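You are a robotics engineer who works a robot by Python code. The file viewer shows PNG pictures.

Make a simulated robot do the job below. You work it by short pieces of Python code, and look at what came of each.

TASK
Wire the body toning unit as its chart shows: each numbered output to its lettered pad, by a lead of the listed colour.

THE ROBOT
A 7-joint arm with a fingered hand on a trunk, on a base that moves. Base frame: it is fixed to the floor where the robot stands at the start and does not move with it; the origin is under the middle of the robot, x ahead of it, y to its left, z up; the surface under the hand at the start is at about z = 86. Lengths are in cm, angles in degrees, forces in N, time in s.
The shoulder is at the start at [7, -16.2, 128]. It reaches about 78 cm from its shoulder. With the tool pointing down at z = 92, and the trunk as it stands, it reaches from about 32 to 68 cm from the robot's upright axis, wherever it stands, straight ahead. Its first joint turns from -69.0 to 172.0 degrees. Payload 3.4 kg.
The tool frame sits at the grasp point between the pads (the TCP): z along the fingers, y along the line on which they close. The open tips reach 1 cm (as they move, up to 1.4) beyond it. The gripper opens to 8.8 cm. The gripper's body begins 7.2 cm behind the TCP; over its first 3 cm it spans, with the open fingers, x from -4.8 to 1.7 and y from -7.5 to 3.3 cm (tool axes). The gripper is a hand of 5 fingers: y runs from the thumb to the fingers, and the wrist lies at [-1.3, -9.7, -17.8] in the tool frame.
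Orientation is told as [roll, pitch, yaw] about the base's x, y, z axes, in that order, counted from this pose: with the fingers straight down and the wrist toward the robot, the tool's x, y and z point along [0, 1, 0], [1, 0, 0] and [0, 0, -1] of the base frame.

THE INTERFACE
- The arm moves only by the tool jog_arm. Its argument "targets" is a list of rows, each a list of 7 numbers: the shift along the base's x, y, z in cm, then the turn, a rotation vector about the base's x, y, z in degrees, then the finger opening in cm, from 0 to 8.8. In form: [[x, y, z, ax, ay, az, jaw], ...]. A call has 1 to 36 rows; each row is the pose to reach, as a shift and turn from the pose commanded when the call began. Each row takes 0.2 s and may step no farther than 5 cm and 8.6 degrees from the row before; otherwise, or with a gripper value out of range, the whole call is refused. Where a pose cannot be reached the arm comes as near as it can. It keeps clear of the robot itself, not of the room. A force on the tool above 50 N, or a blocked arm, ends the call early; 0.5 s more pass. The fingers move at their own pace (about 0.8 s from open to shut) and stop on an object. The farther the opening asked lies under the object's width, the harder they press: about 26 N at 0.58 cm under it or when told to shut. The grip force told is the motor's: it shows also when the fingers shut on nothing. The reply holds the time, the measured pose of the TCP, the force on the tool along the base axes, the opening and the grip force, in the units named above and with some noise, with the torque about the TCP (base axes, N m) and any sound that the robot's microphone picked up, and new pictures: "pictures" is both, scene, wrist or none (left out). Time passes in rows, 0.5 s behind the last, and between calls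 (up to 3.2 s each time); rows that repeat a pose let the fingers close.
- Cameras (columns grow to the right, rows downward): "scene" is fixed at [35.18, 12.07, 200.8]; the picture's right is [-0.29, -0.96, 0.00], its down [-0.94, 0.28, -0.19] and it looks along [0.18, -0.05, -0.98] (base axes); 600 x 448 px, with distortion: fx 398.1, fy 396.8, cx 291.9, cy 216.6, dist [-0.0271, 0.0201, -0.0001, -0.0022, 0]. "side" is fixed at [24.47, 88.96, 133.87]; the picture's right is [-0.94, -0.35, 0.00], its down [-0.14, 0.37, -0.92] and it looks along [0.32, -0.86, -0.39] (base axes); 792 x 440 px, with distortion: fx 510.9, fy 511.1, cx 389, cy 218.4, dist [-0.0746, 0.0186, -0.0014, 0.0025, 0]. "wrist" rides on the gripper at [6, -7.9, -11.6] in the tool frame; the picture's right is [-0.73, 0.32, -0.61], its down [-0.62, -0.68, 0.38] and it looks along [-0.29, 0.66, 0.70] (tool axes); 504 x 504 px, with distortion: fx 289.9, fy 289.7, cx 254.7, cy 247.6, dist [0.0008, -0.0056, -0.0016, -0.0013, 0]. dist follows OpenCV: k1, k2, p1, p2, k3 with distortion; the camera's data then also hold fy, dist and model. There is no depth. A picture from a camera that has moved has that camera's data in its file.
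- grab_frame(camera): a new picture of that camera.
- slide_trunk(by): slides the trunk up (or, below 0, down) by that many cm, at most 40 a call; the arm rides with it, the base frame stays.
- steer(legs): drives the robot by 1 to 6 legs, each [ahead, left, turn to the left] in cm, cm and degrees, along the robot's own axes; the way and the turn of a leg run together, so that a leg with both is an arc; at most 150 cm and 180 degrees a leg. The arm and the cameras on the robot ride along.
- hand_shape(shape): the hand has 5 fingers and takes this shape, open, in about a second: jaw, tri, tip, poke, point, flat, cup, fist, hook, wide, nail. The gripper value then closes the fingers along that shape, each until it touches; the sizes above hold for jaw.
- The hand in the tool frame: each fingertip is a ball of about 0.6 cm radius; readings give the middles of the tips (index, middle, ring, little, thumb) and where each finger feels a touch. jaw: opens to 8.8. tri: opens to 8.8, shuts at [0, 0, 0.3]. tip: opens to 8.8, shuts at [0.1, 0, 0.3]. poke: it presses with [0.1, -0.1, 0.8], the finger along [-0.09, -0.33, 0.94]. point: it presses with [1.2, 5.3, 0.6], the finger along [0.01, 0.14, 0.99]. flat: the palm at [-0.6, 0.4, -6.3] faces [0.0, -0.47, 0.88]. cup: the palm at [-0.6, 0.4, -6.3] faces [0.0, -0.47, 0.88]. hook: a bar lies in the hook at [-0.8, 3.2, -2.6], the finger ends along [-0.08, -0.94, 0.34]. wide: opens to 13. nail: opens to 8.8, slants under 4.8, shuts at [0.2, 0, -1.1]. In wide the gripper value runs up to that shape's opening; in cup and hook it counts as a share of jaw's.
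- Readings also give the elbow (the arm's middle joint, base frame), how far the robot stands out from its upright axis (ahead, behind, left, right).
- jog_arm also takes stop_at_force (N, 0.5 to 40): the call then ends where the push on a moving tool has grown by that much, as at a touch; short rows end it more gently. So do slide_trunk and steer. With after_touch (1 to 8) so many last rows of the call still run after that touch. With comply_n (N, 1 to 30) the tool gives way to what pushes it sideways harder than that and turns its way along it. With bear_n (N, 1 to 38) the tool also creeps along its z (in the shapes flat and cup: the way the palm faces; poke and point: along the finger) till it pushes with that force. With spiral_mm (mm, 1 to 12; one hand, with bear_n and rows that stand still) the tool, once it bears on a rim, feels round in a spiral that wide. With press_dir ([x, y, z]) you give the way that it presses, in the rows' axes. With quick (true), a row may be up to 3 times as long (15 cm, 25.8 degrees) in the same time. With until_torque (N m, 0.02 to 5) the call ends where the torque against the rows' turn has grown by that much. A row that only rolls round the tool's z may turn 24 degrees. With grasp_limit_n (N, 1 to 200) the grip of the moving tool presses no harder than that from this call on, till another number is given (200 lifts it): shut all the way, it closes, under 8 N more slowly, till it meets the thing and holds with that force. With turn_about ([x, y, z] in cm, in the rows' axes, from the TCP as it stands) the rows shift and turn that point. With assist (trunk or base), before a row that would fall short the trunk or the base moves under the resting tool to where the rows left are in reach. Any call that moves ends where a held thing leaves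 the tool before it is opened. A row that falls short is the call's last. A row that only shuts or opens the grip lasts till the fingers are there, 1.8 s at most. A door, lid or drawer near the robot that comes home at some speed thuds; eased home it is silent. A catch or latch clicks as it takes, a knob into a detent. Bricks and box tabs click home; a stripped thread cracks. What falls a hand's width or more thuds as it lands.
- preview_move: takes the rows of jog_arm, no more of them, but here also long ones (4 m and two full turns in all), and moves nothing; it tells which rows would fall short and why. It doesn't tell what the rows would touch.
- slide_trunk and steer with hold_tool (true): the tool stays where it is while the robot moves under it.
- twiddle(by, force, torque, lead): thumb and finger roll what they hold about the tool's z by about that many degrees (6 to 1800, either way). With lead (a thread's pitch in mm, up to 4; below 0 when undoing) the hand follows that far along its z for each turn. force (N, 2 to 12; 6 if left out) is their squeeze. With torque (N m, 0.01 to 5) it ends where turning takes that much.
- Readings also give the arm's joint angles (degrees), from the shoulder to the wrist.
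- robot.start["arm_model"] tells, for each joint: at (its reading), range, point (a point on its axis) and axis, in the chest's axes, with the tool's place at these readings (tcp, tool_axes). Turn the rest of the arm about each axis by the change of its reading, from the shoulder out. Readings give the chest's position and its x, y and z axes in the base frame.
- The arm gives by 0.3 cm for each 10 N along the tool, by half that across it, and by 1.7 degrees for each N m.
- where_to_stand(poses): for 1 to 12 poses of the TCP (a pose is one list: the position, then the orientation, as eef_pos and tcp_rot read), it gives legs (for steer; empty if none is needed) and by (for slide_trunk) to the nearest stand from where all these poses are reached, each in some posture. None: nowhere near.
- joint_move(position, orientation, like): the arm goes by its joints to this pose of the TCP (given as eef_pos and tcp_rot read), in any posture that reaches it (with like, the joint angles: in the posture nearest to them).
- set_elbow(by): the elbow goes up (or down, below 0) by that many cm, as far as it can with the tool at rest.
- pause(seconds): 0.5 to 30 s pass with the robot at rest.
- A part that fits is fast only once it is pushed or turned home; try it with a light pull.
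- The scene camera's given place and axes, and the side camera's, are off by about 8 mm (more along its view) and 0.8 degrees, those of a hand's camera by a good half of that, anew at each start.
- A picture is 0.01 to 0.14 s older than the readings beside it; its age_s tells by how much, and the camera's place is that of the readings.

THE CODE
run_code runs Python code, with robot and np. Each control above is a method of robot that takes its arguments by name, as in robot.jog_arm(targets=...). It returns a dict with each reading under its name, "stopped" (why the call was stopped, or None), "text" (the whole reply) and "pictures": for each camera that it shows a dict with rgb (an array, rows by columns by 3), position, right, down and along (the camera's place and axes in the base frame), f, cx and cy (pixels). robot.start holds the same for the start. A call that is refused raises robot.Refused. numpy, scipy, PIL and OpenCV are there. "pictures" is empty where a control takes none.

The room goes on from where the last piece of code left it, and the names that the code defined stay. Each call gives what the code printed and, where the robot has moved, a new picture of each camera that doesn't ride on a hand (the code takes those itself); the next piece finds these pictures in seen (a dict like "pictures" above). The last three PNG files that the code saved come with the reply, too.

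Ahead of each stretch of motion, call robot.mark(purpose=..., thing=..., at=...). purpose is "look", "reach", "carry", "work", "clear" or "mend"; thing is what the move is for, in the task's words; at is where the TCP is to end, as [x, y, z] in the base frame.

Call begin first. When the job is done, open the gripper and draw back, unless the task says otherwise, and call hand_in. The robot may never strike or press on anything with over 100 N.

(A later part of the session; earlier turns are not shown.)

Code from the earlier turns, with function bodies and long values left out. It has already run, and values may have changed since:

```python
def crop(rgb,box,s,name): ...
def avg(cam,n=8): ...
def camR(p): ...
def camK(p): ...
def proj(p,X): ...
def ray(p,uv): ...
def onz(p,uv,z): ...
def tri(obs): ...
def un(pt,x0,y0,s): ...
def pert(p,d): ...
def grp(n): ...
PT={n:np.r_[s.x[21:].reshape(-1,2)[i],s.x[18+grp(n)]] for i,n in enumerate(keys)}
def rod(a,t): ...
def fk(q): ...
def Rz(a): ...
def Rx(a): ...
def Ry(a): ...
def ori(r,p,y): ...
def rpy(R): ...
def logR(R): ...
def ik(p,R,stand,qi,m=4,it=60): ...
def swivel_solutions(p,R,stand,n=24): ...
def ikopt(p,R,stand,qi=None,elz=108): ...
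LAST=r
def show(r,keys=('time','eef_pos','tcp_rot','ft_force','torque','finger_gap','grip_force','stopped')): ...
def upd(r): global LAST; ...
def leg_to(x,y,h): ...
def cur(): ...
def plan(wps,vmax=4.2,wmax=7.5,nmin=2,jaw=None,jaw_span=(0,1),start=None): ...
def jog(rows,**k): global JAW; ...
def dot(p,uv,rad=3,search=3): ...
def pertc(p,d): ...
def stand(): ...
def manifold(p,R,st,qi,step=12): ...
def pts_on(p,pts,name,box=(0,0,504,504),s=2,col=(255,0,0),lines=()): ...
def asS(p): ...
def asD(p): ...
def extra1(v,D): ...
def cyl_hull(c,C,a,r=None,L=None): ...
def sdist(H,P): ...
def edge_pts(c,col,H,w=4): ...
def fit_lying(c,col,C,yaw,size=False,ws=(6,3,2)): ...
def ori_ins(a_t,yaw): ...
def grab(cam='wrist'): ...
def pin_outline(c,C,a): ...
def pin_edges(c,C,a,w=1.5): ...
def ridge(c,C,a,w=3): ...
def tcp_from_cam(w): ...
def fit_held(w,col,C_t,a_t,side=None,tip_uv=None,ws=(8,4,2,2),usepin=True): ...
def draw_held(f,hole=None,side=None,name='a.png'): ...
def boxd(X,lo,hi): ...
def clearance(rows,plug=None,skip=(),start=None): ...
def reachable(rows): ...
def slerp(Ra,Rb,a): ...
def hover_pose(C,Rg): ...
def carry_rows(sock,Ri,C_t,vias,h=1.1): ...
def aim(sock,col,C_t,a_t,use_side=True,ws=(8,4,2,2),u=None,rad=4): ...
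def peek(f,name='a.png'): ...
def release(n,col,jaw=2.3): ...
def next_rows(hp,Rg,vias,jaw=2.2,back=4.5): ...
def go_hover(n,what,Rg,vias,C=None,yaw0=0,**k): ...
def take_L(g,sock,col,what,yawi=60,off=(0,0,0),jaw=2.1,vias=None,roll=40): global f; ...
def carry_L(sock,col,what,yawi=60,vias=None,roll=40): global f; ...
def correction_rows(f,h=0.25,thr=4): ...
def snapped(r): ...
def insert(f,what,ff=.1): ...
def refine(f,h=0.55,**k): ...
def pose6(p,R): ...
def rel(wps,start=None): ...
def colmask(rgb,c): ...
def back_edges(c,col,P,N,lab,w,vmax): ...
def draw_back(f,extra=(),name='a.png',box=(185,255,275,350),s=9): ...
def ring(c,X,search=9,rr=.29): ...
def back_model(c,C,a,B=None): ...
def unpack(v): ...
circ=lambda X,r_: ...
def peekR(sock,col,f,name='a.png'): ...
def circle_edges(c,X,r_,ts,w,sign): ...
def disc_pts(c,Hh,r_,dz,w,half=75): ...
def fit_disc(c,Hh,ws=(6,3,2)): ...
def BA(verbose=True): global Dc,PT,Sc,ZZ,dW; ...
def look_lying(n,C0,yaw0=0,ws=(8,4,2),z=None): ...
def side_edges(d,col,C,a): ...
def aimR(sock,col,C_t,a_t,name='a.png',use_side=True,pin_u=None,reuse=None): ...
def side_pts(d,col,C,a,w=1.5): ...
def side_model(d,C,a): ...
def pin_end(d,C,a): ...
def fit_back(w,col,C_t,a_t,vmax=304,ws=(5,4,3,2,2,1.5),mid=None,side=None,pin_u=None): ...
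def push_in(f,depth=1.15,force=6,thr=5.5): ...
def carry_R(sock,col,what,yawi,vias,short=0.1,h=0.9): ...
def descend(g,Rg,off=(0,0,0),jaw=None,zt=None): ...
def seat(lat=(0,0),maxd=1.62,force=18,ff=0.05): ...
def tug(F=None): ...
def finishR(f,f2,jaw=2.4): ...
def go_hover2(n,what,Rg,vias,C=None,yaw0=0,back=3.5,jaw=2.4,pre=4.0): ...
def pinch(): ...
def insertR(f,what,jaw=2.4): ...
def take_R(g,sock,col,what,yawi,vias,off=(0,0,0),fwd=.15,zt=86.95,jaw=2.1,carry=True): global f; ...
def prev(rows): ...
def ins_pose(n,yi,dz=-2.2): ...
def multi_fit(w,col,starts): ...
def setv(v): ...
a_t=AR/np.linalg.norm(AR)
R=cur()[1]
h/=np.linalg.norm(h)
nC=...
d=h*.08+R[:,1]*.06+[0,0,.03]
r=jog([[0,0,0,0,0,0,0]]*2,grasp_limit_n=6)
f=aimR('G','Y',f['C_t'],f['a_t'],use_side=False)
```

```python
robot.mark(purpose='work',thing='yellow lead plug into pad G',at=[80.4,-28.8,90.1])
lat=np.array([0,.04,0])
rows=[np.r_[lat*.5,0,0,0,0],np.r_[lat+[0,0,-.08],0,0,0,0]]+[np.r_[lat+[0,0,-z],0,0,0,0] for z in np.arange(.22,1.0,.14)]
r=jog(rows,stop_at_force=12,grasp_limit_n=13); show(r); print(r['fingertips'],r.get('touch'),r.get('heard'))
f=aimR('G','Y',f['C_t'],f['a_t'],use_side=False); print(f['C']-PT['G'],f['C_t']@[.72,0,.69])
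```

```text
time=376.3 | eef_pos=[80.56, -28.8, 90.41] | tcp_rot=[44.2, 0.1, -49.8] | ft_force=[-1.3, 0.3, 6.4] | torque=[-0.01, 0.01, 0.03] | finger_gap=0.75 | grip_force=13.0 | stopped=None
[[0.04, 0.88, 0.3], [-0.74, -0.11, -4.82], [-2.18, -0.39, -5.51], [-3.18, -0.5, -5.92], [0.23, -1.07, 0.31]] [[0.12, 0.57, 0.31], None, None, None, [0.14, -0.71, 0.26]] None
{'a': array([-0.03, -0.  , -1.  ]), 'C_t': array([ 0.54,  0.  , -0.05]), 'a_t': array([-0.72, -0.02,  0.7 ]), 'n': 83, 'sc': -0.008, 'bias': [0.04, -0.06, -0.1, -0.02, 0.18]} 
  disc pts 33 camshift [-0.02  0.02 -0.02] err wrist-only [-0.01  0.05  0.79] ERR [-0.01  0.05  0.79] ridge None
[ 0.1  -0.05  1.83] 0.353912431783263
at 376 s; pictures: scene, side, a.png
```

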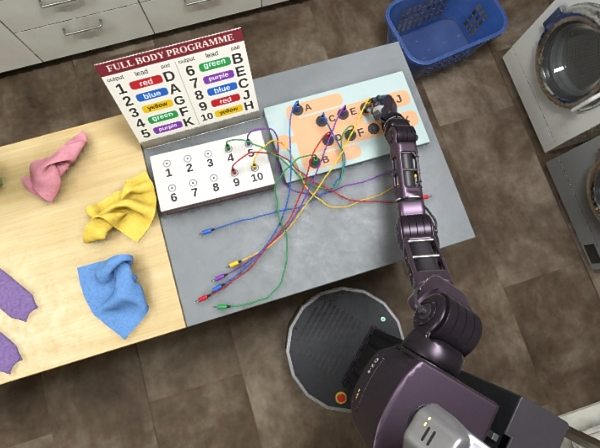

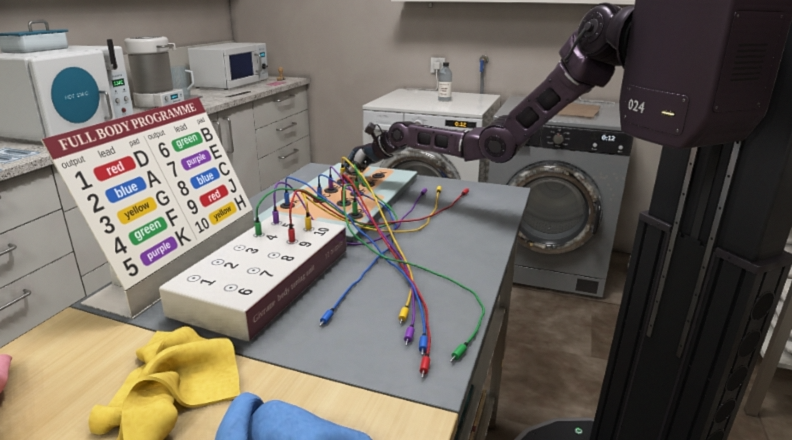

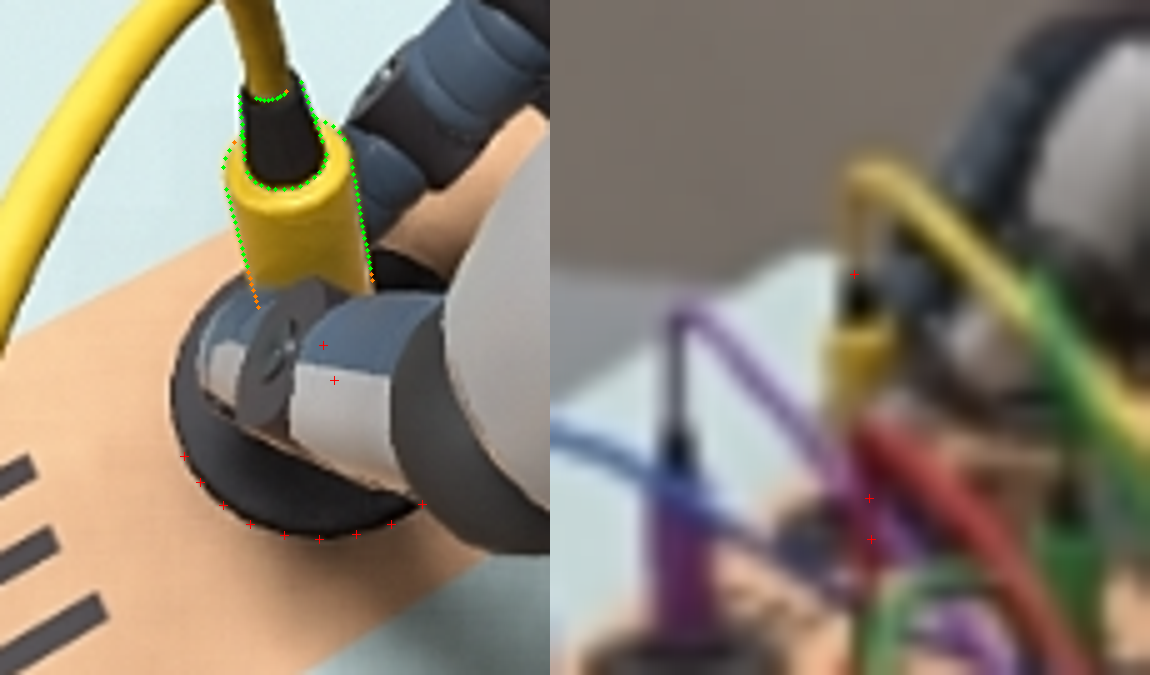

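```python
lat=np.array([-.07,0,0])
rows=[np.r_[lat*.6+[0,0,-.1],0,0,0,0]]+[np.r_[lat+[0,0,-z],0,0,0,0] for z in np.arange(.28,1.25,.18)]
r=jog(rows,stop_at_force=14,grasp_limit_n=19); show(r); print(r['fingertips'],r.get('touch'),r.get('heard'))
if snapped(r) and tug(): release('G','Y',2.4)
f=aimR('G','Y',f['C_t'],f['a_t'],use_side=False); print(f['C']-PT['G'],f['C_t']@[.72,0,.69])
```

```text
time=378.2 | eef_pos=[80.34, -28.89, 89.84] | tcp_rot=[44.6, -0.5, -49.9] | ft_force=[-0.3, 2.2, 15.8] | torque=[-0.02, -0.05, 0.03] | finger_gap=0.76 | grip_force=18.9 | stopped=None
[[0.1, 0.81, 0.32], [-0.74, -0.11, -4.82], [-2.06, -0.38, -5.47], [-3.18, -0.5, -5.92], [0.3, -1.02, 0.17]] [[0.07, 0.64, 0.28], None, None, None, [0.34, -0.66, 0.22]] snap
pull [0.74, 1.37, -0.81] rise 0.32 None
time=384.0 | eef_pos=[80.39, -28.69, 90.29] | tcp_rot=[43.8, 0.3, -49.9] | ft_force=[0.0, -0.2, 0.0] | torque=[0.02, -0.02, 0.0] | finger_gap=2.35 | grip_force=0.1 | stopped=None
{'a': array([ 0.02,  0.  , -1.  ]), 'C_t': array([0.3 , 0.02, 0.08]), 'a_t': array([-0.68,  0.02,  0.73]), 'n': 76, 'sc': -0.008, 'bias': [0.05, -0.03, -0.12, 0.02, 0.32]} 
  disc pts 0 camshift [0. 0. 0.] err wrist-only [ 0.03 -0.01  1.13] ERR [ 0.03 -0.01  1.13] ridge None
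[-0.08  0.01  1.5 ] 0.2683060538533641
at 384 s; pictures: scene, side, a.png
```

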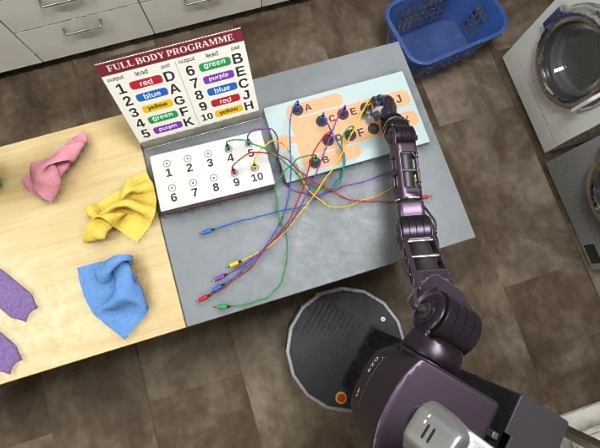

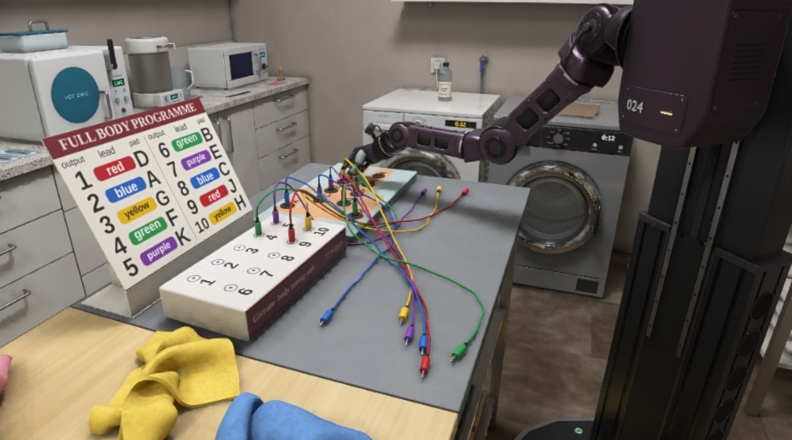

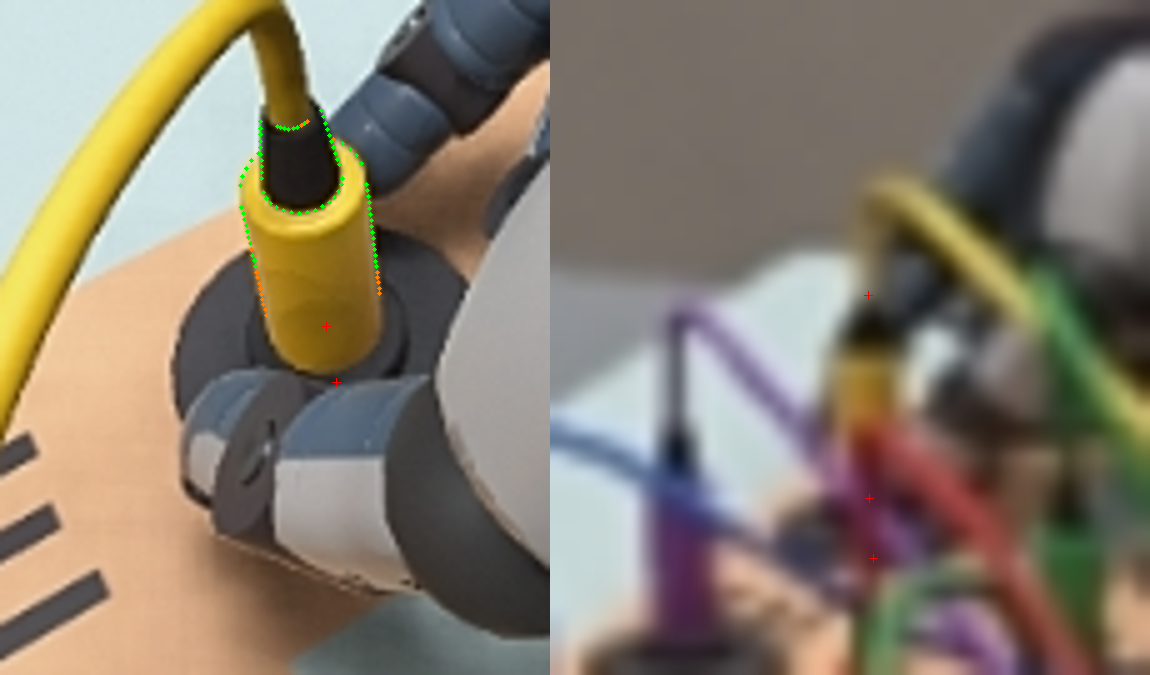

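```python
s=asS(avg('scene',6)); L=[]
for n,y in [('P1R',1),('Y1R',10),('R1R',-6)]:
    f1=fit_lying(s,n[0],PT[n],y,ws=(3,2,1.5))
    if f1: print(n,f1[0],round(f1[1],1),f1[5]); L.append(f1[3])
pts_on(s,[],'b.png',(270,80,480,250),4,lines=L)
g=go_hover2('Y1R','yellow lead plug for pad H',ori(-45,0,10),[((72,-35,98),.22),((62,-36,97),.62)],C=PT['Y1R'],yaw0=10,jaw=2.1)
```

```text
R1R [ 49.01 -36.25  86.63] -8.3 16
17 {}
time=388.4 | eef_pos=[54.92, -34.06, 89.54] | tcp_rot=[-44.9, -0.1, 10.0] | ft_force=[0.1, -0.3, 1.2] | torque=[0.02, 0.02, 0.03] | finger_gap=2.13 | grip_force=0.1 | stopped=None
[-39.6, 30.6, 28.6, 115.3, -13.8, -68.9, 20.0] [20.34, -36.78, 106.75] None
Y1R at [ 55.75 -35.62  86.63] yaw 9.8 inliers 86 expected [ 55.94 -35.56  86.63]
at 388 s; pictures: scene, side, b.png, a.png
```

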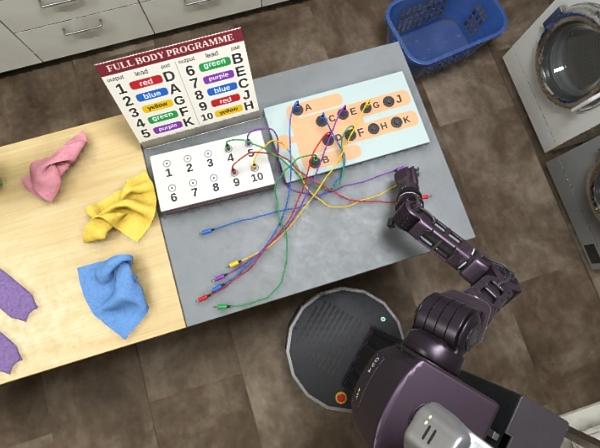

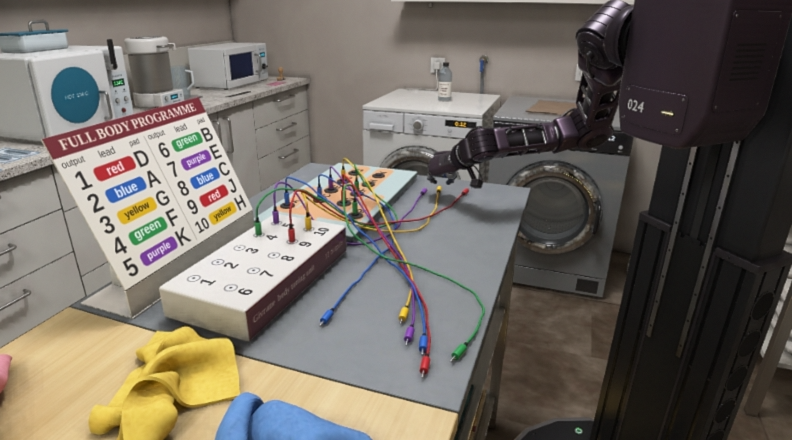

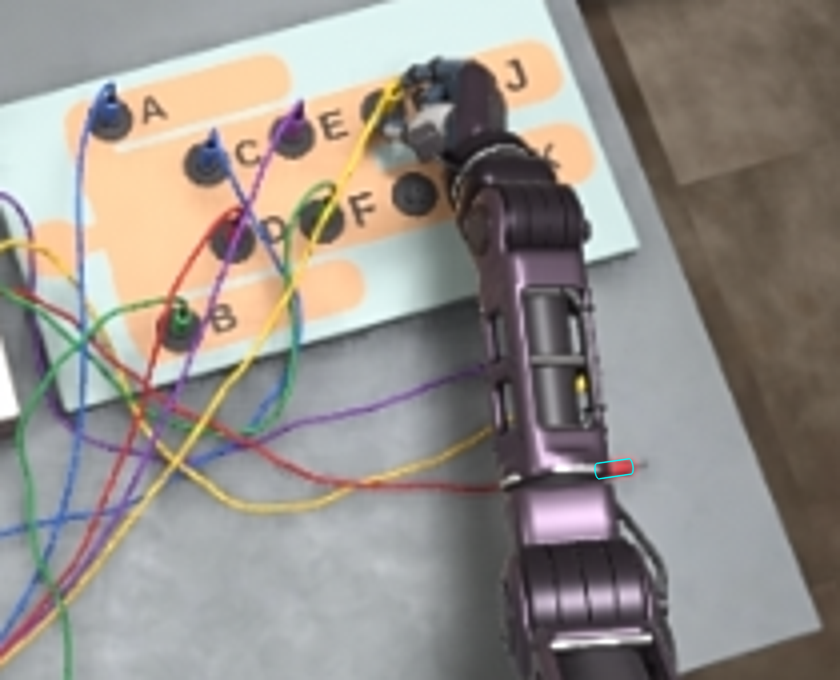

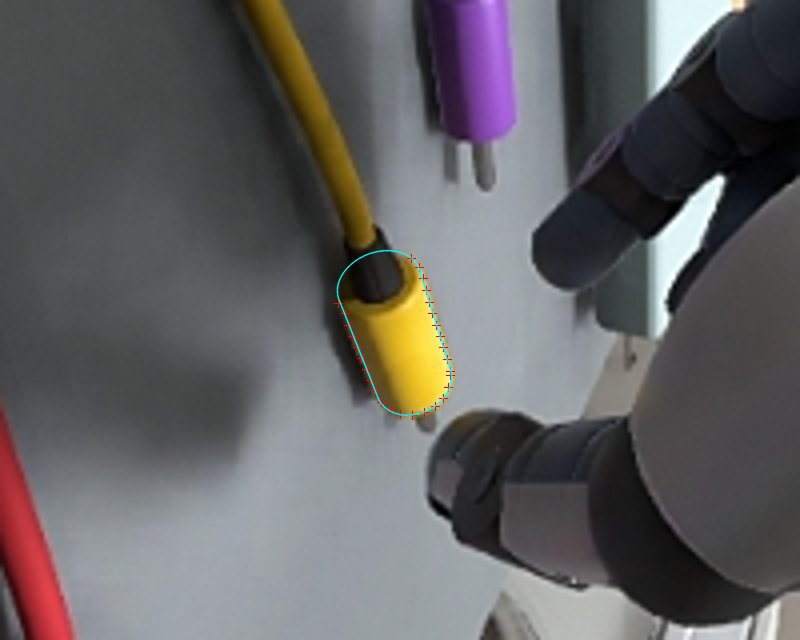

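```python
setv(304)
take_R(g,'H','Y','yellow lead plug for pad H',-50,lambda p:[((59,-35,95),.3),((66,-33,97.5),.7)],off=(-.05,0,0),zt=86.88,jaw=2.1)
print(LAST['fingertips'],LAST['grip_force'])
```

```text
time=391.2 | eef_pos=[55.9, -35.42, 86.95] | tcp_rot=[-44.9, 0.0, 10.0] | ft_force=[0.4, 0.2, 0.4] | torque=[-0.01, -0.01, 0.0] | finger_gap=2.02 | grip_force=0.0 | stopped=stopped in row 10: the force on the tool changed by as much as was asked; the commanded pose now lies on the row's line, as far along as the tool got
touch None None
time=392.3 | eef_pos=[55.89, -35.45, 86.96] | tcp_rot=[-45.0, -0.3, 10.1] | ft_force=[0.5, -0.2, 2.8] | torque=[0.0, -0.06, 0.0] | finger_gap=0.75 | grip_force=8.3 | stopped=None
touch [[0.27, 0.73, 0.46], None, None, None, [0.0, -0.7, 0.19]] [0.31 0.96 0.44] [ 0.02 -1.1   0.17]
18 {'board': (1.8, 14, 21)}
time=397.0 | eef_pos=[72.85, -28.67, 92.09] | tcp_rot=[43.7, 0.3, -49.7] | ft_force=[0.7, 0.3, -0.2] | torque=[-0.01, -0.01, 0.02] | finger_gap=1.0 | grip_force=6.0 | stopped=None
[1.2, 22.9, 55.5, 84.5, 17.9, -49.6, 50.9] [31.42, -23.5, 100.73] None
  side outline residuals [ 0.08  0.57  0.07 -0.64 -1.04  0.09   nan]
{'a': array([-0.09, -0.09, -0.99]), 'C_t': array([ 0.03, -0.03,  0.52]), 'a_t': array([-0.78,  0.01,  0.63]), 'n': 65, 'sc': -0.009, 'bias': [0.19, 0.01, -0.09, -0.13, 0.4]} 
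  disc pts 33 camshift [-0.   -0.03  0.  ] err wrist-only [ 0.61  0.05 -0.31] ERR [ 0.55  0.06 -0.25] ridge 54
[[0.09, 0.9, 0.28], [-0.7, -0.08, -4.89], [-2.05, -0.39, -5.49], [-3.18, -0.45, -5.92], [0.1, -1.13, 0.23]] 6.0
at 397 s; pictures: scene, side, a.png
```

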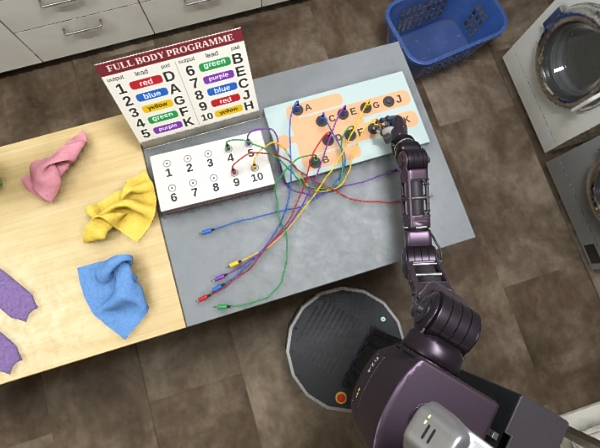

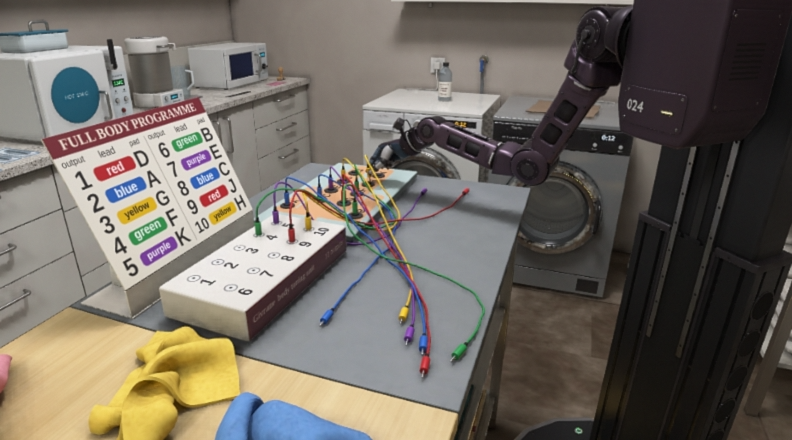

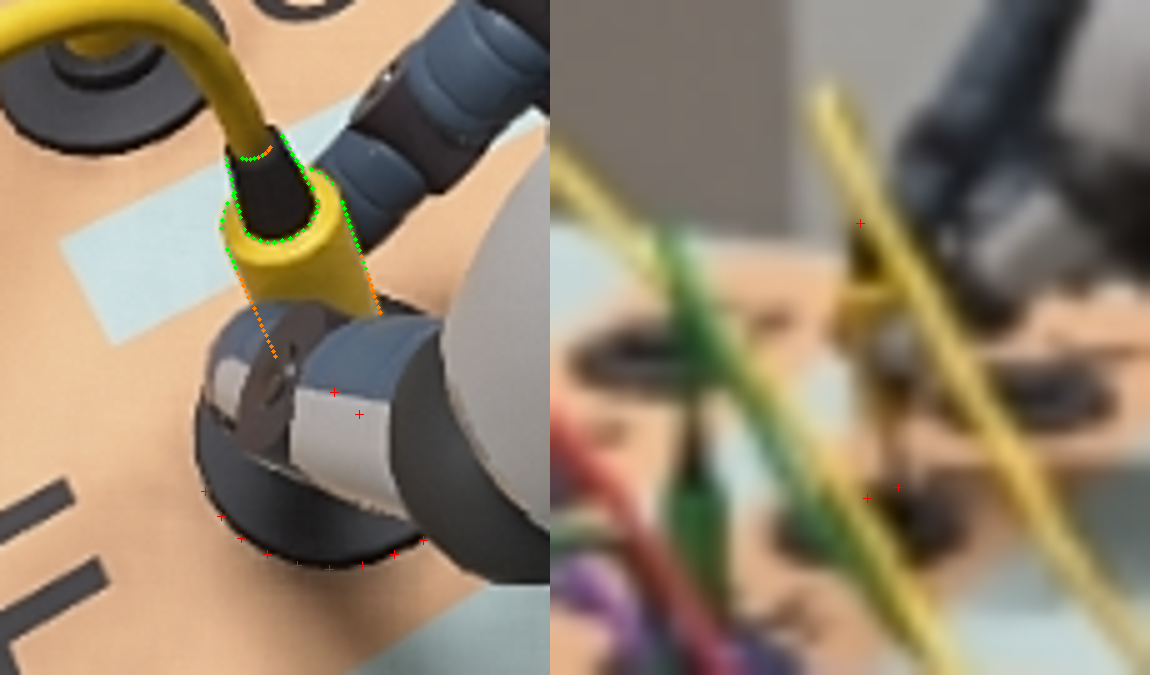

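```python
robot.mark(purpose='work',thing='yellow lead plug into pad H',at=(PT['H']+[0,0,1.4]).round(1).tolist())
f['tip']=f['tip']+[-.03,0,.03]
rows=np.array(correction_rows(f,h=.42,thr=3)); rows[:,2]=np.maximum(rows[:,2],rows[-1,2]*np.array([.7,1,1,1])) ; print(rows.round(2),clearance(rows))
r=jog(rows); show(r); print(r['fingertips'],r['elbow'])
f=aimR('H','Y',f['C_t'],f['a_t'])
```

```text
[[ 0.16 -0.1   0.08  2.55 -2.59  0.    0.  ]
 [ 0.29 -0.18  0.11  4.6  -4.67  0.    0.  ]
 [ 0.32 -0.2   0.11  5.11 -5.18  0.    0.  ]
 [ 0.32 -0.2   0.11  5.11 -5.18  0.    0.  ]] {}
time=398.0 | eef_pos=[73.2, -29.04, 92.45] | tcp_rot=[51.0, 0.7, -49.5] | ft_force=[1.1, 0.0, -0.1] | torque=[-0.02, 0.02, 0.0] | finger_gap=1.0 | grip_force=6.5 | stopped=None
[[0.09, 0.9, 0.28], [-0.7, -0.08, -4.89], [-2.05, -0.39, -5.49], [-3.18, -0.45, -5.92], [0.1, -1.13, 0.23]] [30.5, -23.83, 100.64]
  side outline residuals [ 0.08  0.98  0.98 -0.02 -0.32  0.18 -0.12]
{'a': array([-0.01, -0.01, -1.  ]), 'C_t': array([ 0.03, -0.05,  0.49]), 'a_t': array([-0.78,  0.01,  0.62]), 'n': 60, 'sc': -0.009, 'bias': [0.09, 0.03, -0.1, -0.04, 0.4]} 
  disc pts 33 camshift [-0.08 -0.02 -0.05] err wrist-only [ 0.    0.21 -0.69] ERR [ 0.02  0.2  -0.6 ] ridge 48
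at 398 s; pictures: scene, side, a.png
```

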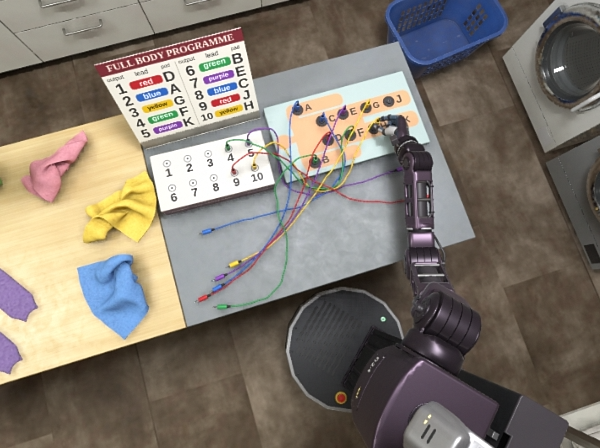

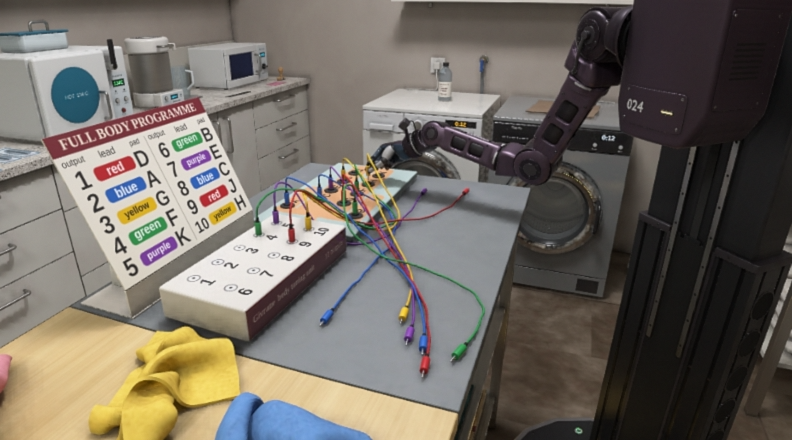

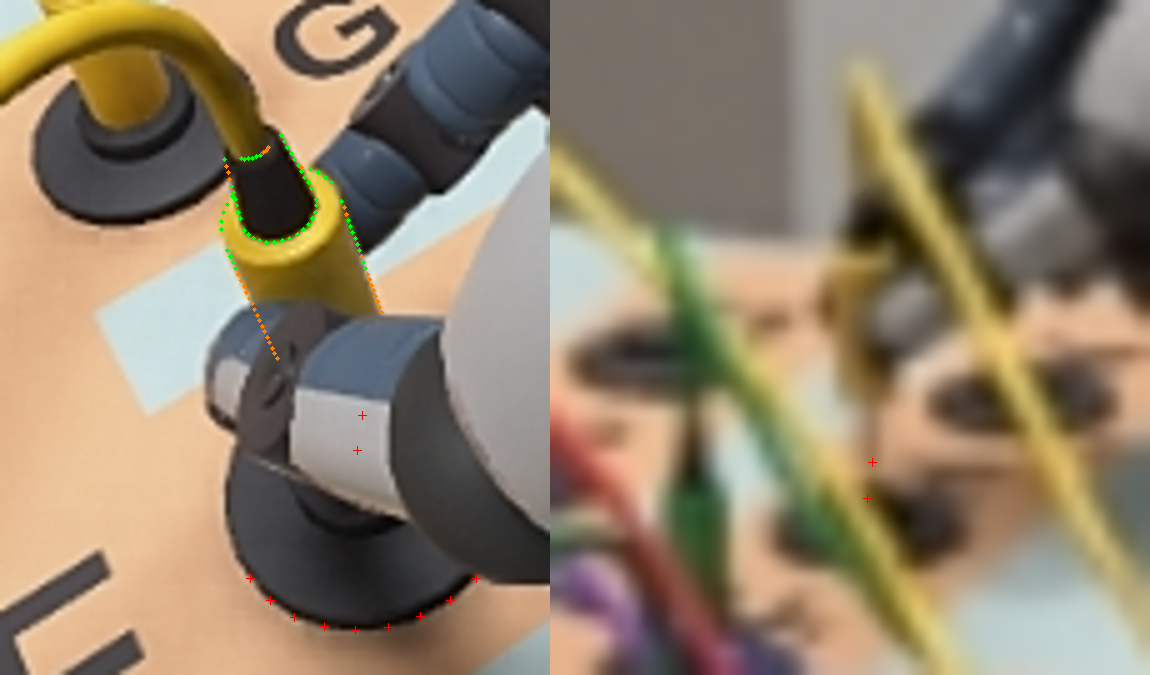

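```python
def seat(lat=(0,0),maxd=1.62,force=18,ff=0.03,lim=20):
    R=cur()[1]; h=np.r_[R[:2,2],0]; h/=np.linalg.norm(h); lat=np.r_[lat,0]
    rows=[np.r_[lat*.5,0,0,0,0],np.r_[lat+[0,0,-.08],0,0,0,0]]+[np.r_[lat+h*ff*min(z,1.1)+[0,0,-z],0,0,0,0] for z in np.arange(.24,maxd,.16)]
    r=jog(rows,stop_at_force=force,grasp_limit_n=lim); show(r); print('heard',r.get('heard'),r['fingertips'][0],r['fingertips'][4]); return r
r,dep=push_in(f,depth=1.0,force=3.5); print(r['fingertips'])
f=aimR('H','Y',f['C_t'],f['a_t'],use_side=False)
```

```text
time=401.1 | eef_pos=[73.17, -28.77, 91.33] | tcp_rot=[50.8, 0.9, -49.5] | ft_force=[-2.6, 1.0, -1.9] | torque=[0.03, 0.08, 0.03] | finger_gap=0.86 | grip_force=11.7 | stopped=stopped in row 12: the force on the tool changed by as much as was asked; the commanded pose now lies on the row's line, as far along as the tool got
depth by arm 0.52 None
[[0.62, 0.84, 0.38], [-0.7, -0.08, -4.89], [-2.05, -0.39, -5.49], [-3.18, -0.45, -5.92], [0.1, -1.13, 0.23]]
{'a': array([-0.  , -0.07, -1.  ]), 'C_t': array([ 0.33, -0.09,  0.42]), 'a_t': array([-0.8 ,  0.06,  0.59]), 'n': 71, 'sc': -0.019, 'bias': [0.02, -0.04, -0.12, -0.11, 0.35]} 
  disc pts 28 camshift [-0.04  0.04 -0.03] err wrist-only [-0.09  0.01  0.27] ERR [-0.09  0.01  0.27] ridge None
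at 401 s; pictures: scene, side, a.png
```

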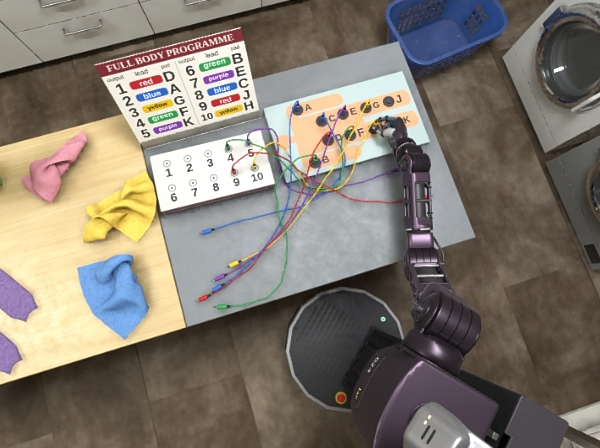

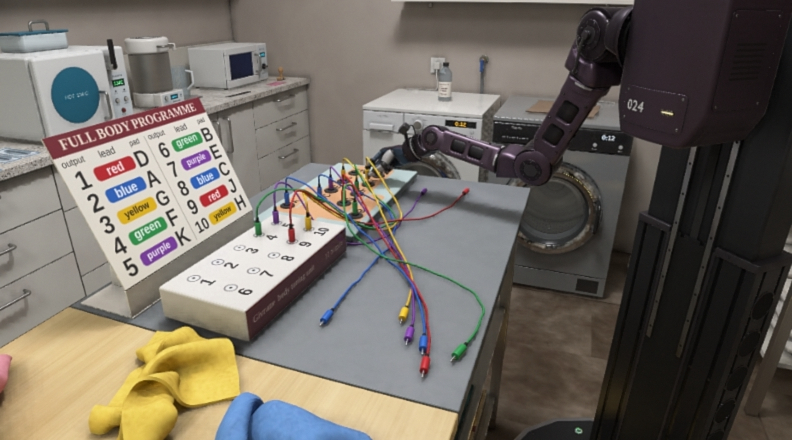

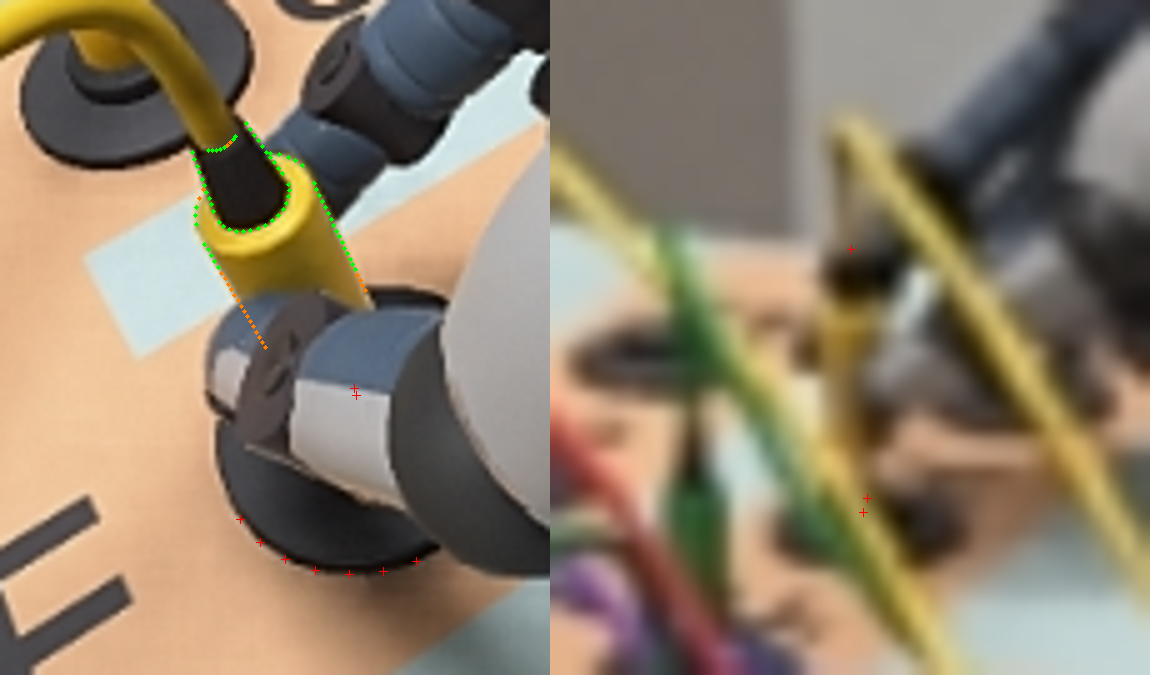

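```python
rows=[[0,0,0,0,0,0,0],[0,-.03,0,0,0,0,0]]+[[0,-.05,-z,0,0,0,0] for z in (.1,.2,.3,.4,.5)]
r=jog(rows,stop_at_force=6,grasp_limit_n=5); show(r); print(r['fingertips'],r.get('touch'))
f=aimR('H','Y',f['C_t'],f['a_t'],use_side=False); print(f['C']-PT['H'])
```

```text
time=403.0 | eef_pos=[73.4, -28.78, 91.18] | tcp_rot=[51.2, 0.7, -49.5] | ft_force=[-0.2, 1.0, 4.5] | torque=[0.05, 0.03, 0.02] | finger_gap=0.98 | grip_force=4.8 | stopped=None
[[0.1, 0.91, 0.33], [-0.67, -0.21, -4.71], [-2.15, -0.53, -5.34], [-3.1, -0.52, -5.69], [0.21, -1.23, 0.21]] [[0.09, 0.55, 0.25], None, None, None, [0.13, -0.74, 0.17]]
{'a': array([-0.05, -0.02, -1.  ]), 'C_t': array([ 0.27, -0.09,  0.33]), 'a_t': array([-0.81, -0.01,  0.59]), 'n': 65, 'sc': -0.014, 'bias': [0.14, -0.04, -0.09, -0.12, 0.59]} 
  disc pts 27 camshift [-0.09  0.04 -0.06] err wrist-only [-0.09  0.03  0.61] ERR [-0.09  0.03  0.61] ridge None
[0.22 0.01 2.01]
at 403 s; pictures: scene, side, a.png
```

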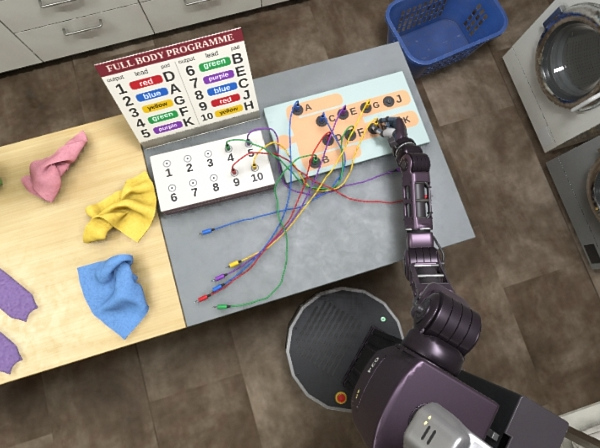

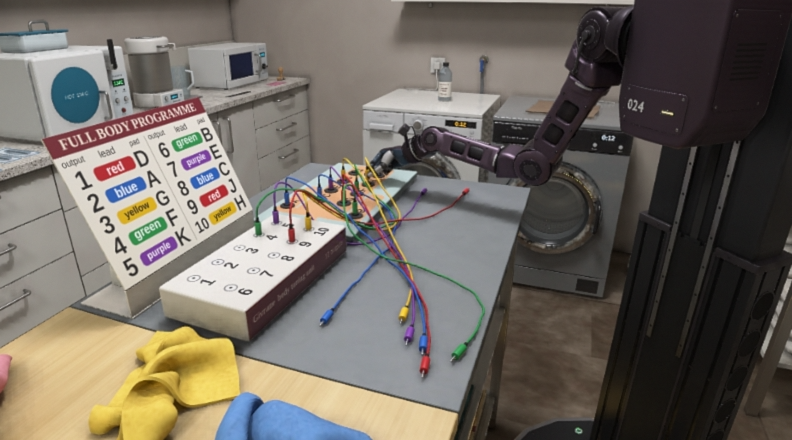

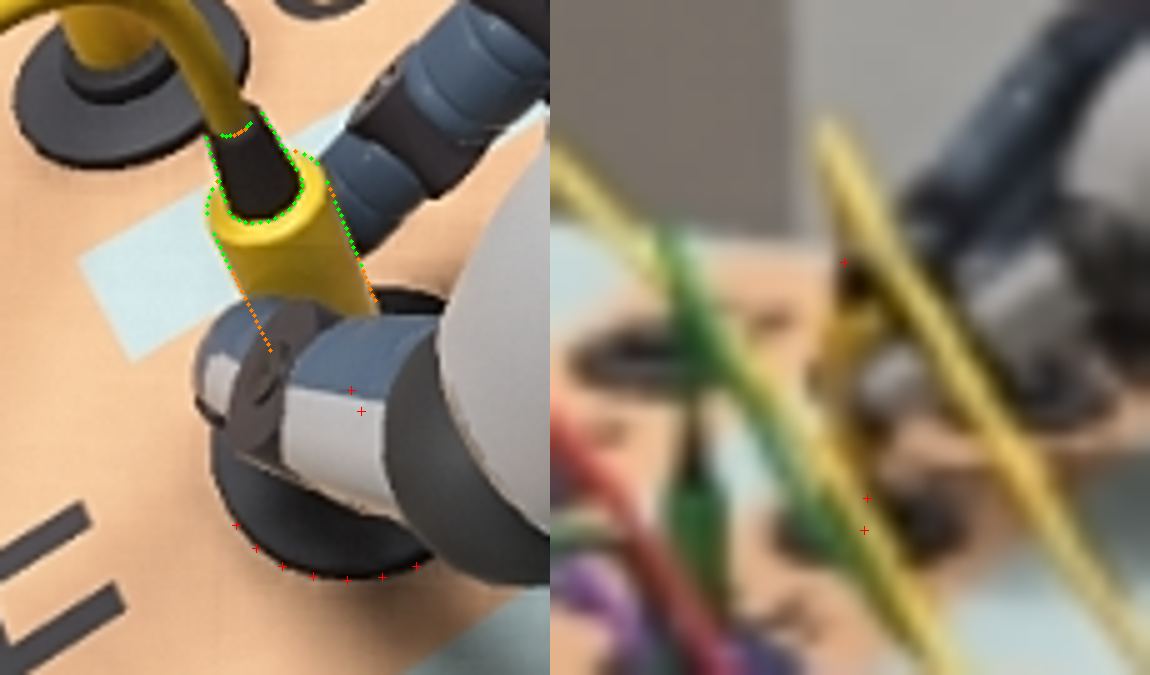

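```python
def press(lat,z1,lim,force,dz=.16):
    lat=np.r_[lat,0]; rows=[np.r_[lat*.7+[0,0,-.06],0,0,0,0]]+[np.r_[lat+[0,0,-z],0,0,0,0] for z in np.arange(.06+dz,z1+.01,dz)]
    r=jog(rows,stop_at_force=force,grasp_limit_n=lim); show(r); print('heard',r.get('heard'),r['fingertips'][0],r['fingertips'][4]); return r
def square(r): a,b=np.array(r['fingertips'][0]),np.array(r['fingertips'][4]); return a[1]-b[1]>1.5 and abs(a[0]-b[0])<.4 and abs(a[2]-b[2])<.4
r=press((-.12,-.02),.55,12,7)
f=aimR('H','Y',f['C_t'],f['a_t'],use_side=False); print(f['C']-PT['H'])
if square(r) and f['a'][2]<-.995:
    r=press(np.clip(f['a'][:2]*1.2,-.08,.08),1.2,19,14,.18)
    if snapped(r) and tug(): release('H','Y',2.4)
    f=aimR('H','Y',f['C_t'],f['a_t'],use_side=False); print(f['C']-PT['H'])
```

```text
time=404.1 | eef_pos=[73.17, -29.01, 90.74] | tcp_rot=[51.4, 0.4, -49.6] | ft_force=[0.2, 0.3, 6.4] | torque=[0.03, -0.07, 0.01] | finger_gap=0.87 | grip_force=12.1 | stopped=None
heard None [0.19, 0.78, 0.31] [0.22, -1.09, 0.14]
{'a': array([ 0.01,  0.02, -1.  ]), 'C_t': array([ 0.36, -0.08,  0.29]), 'a_t': array([-0.77, -0.  ,  0.63]), 'n': 73, 'sc': -0.014, 'bias': [0.11, -0.03, -0.12, -0.09, 0.21]} 
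  disc pts 24 camshift [-0.07 -0.04 -0.04] err wrist-only [0.04 0.04 0.59] ERR [0.04 0.04 0.59] ridge None
[-0.05 -0.08  2.04]
time=405.7 | eef_pos=[73.26, -29.02, 90.09] | tcp_rot=[51.8, 0.3, -49.5] | ft_force=[-1.5, 2.6, 14.8] | torque=[-0.01, -0.04, 0.03] | finger_gap=0.77 | grip_force=19.0 | stopped=None
heard snap [0.16, 0.81, 0.21] [0.3, -1.14, 0.19]
pull [0.63, 1.48, -1.49] rise 0.32 None
time=409.6 | eef_pos=[73.25, -29.12, 90.46] | tcp_rot=[51.0, 0.6, -49.5] | ft_force=[-0.6, 0.1, -0.7] | torque=[0.02, 0.02, 0.03] | finger_gap=2.43 | grip_force=0.1 | stopped=None
{'a': array([ 0.02,  0.  , -1.  ]), 'C_t': array([ 0.11, -0.11,  0.5 ]), 'a_t': array([-0.77,  0.02,  0.64]), 'n': 68, 'sc': -0.013, 'bias': [0.08, 0.09, -0.04, -0.1, 0.11]} 
  disc pts 12 camshift [-0.   -0.13  0.01] err wrist-only [-0.09  0.21  1.2 ] ERR [-0.09  0.21  1.2 ] ridge None
[ 0.05 -0.23  1.43]
at 410 s; pictures: scene, side, a.png
```

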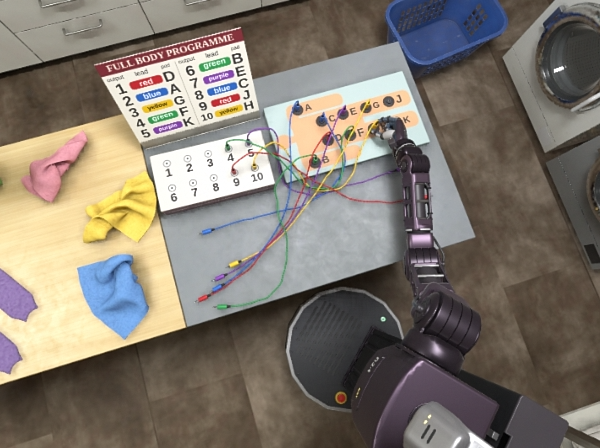

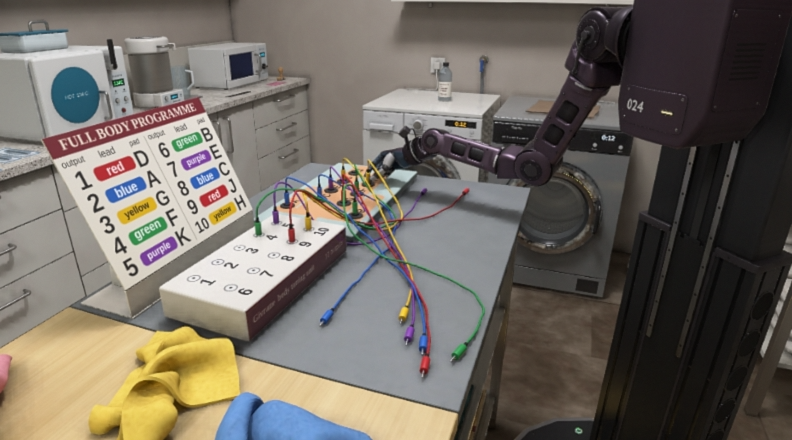

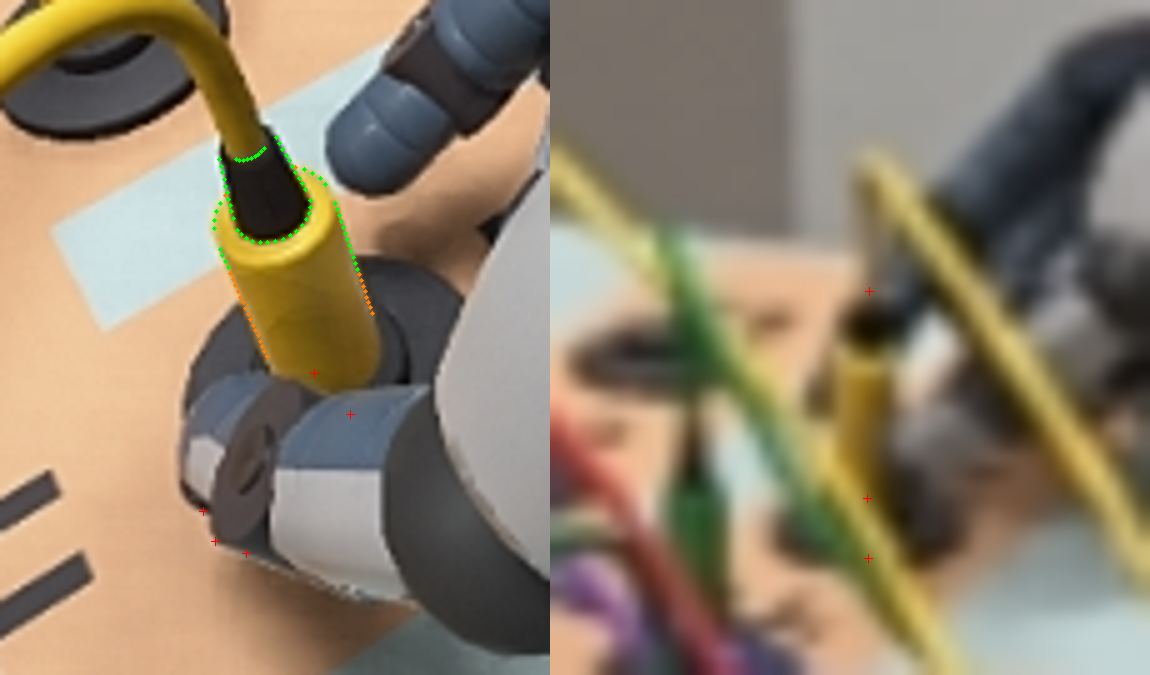

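```python
s=asS(avg('scene',6))
f1=fit_lying(s,'R',PT['R1R'],-7,ws=(3,2,1.5)); print(None if f1 is None else (f1[0],f1[1],f1[5]))
pts_on(s,[],'b.png',(220,90,450,230),5)
g=go_hover2('R1R','red lead plug for pad J',ori(-45,0,-7),[((66,-35,98),.25),((56,-37,97),.65)],C=np.array([49.1,-36.25,86.63]),yaw0=-7,jaw=2.1)
```

```text
None
17 {}
would fall short: row 13, 14, 15, 16, 17 (row 13: joint 1, 6 at its end (1 is at the shoulder); short by 0.8 cm and 2.0 degrees; another posture of the arm reaches the last pose; with assist the robot looks for a place from which the rows are in reach)
NOT MOVED
at 410 s; pictures: scene, side, b.png
```

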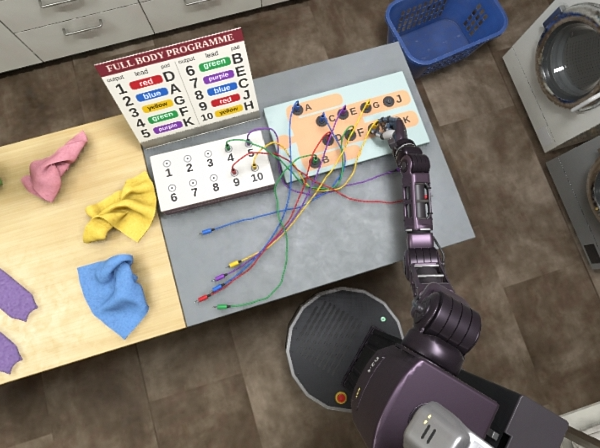

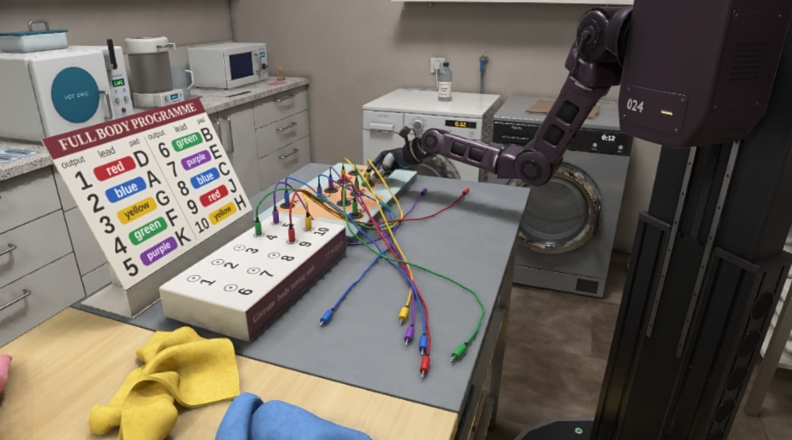

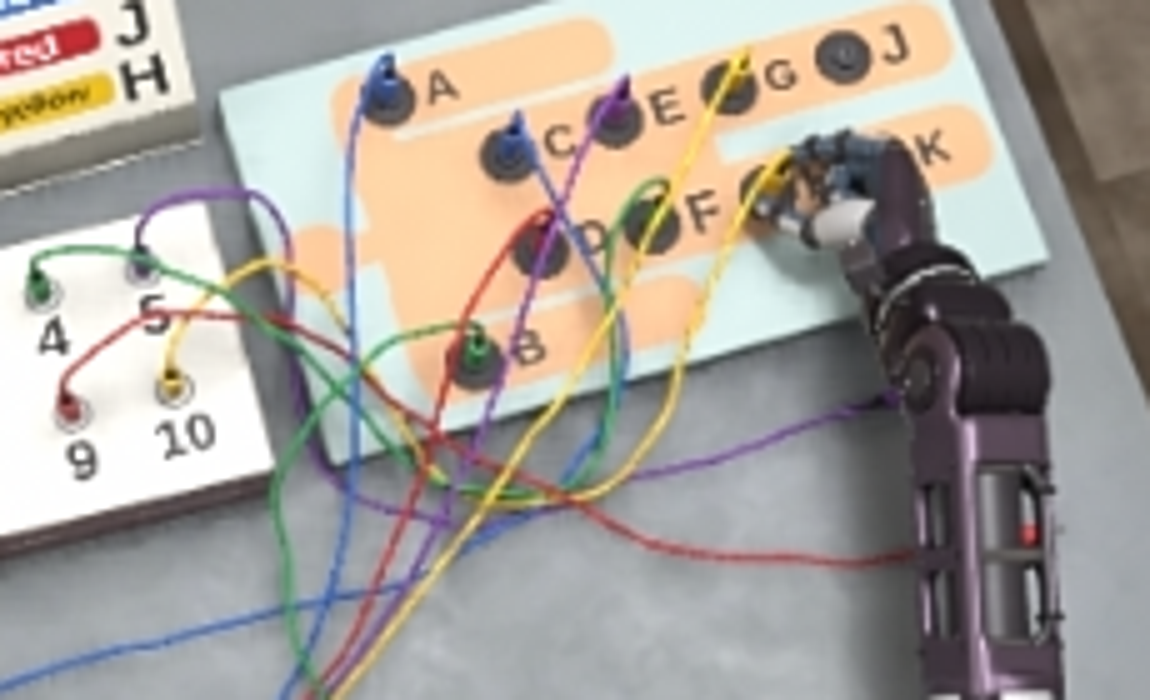

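```python
C=np.array([49.1,-36.25,86.63]); p,R=cur()
def try_grasp(Rg,vias,sh=np.zeros(3),C=C):
    hp=hover_pose(C,Rg)-sh; pg=np.r_[C[:2],86.8]-sh
    wps=[(p-R[:,2]*3.5+[0,0,.5],R)]+[(np.array(v[0],float),slerp(R,Rg,v[1])) for v in vias]+[(hp+[0,0,4]-np.r_[Rg[:2,2],0],slerp(R,Rg,.94)),(hp,Rg),(pg,Rg)]
    return prev(plan(wps))
V=[((66,-35,98),.25),((56,-37,97),.65)]
for ro,pi_,ya in [(-45,0,-7),(-45,0,0),(-45,0,5),(-40,0,-7),(-35,0,-7),(-30,0,-7),(-45,8,-7),(-45,-8,-7),(-52,0,-7)]:
    print(ro,pi_,ya,try_grasp(ori(ro,pi_,ya),V))
for dz in (-6,-3,3,6): print('trunk',dz,try_grasp(ori(-45,0,-7),V,np.array([0,0,dz])))
```

```text
-45 0 -7 ok
-45 0 0 ok
-45 0 5 ok
-40 0 -7 ok
-35 0 -7 ok
-30 0 -7 ok
-45 8 -7 ok
-45 -8 -7 ok
-52 0 -7 ok
trunk -6 ok
trunk -3 ok
trunk 3 ok
trunk 6 ok
at 410 s; pictures: scene, side
```

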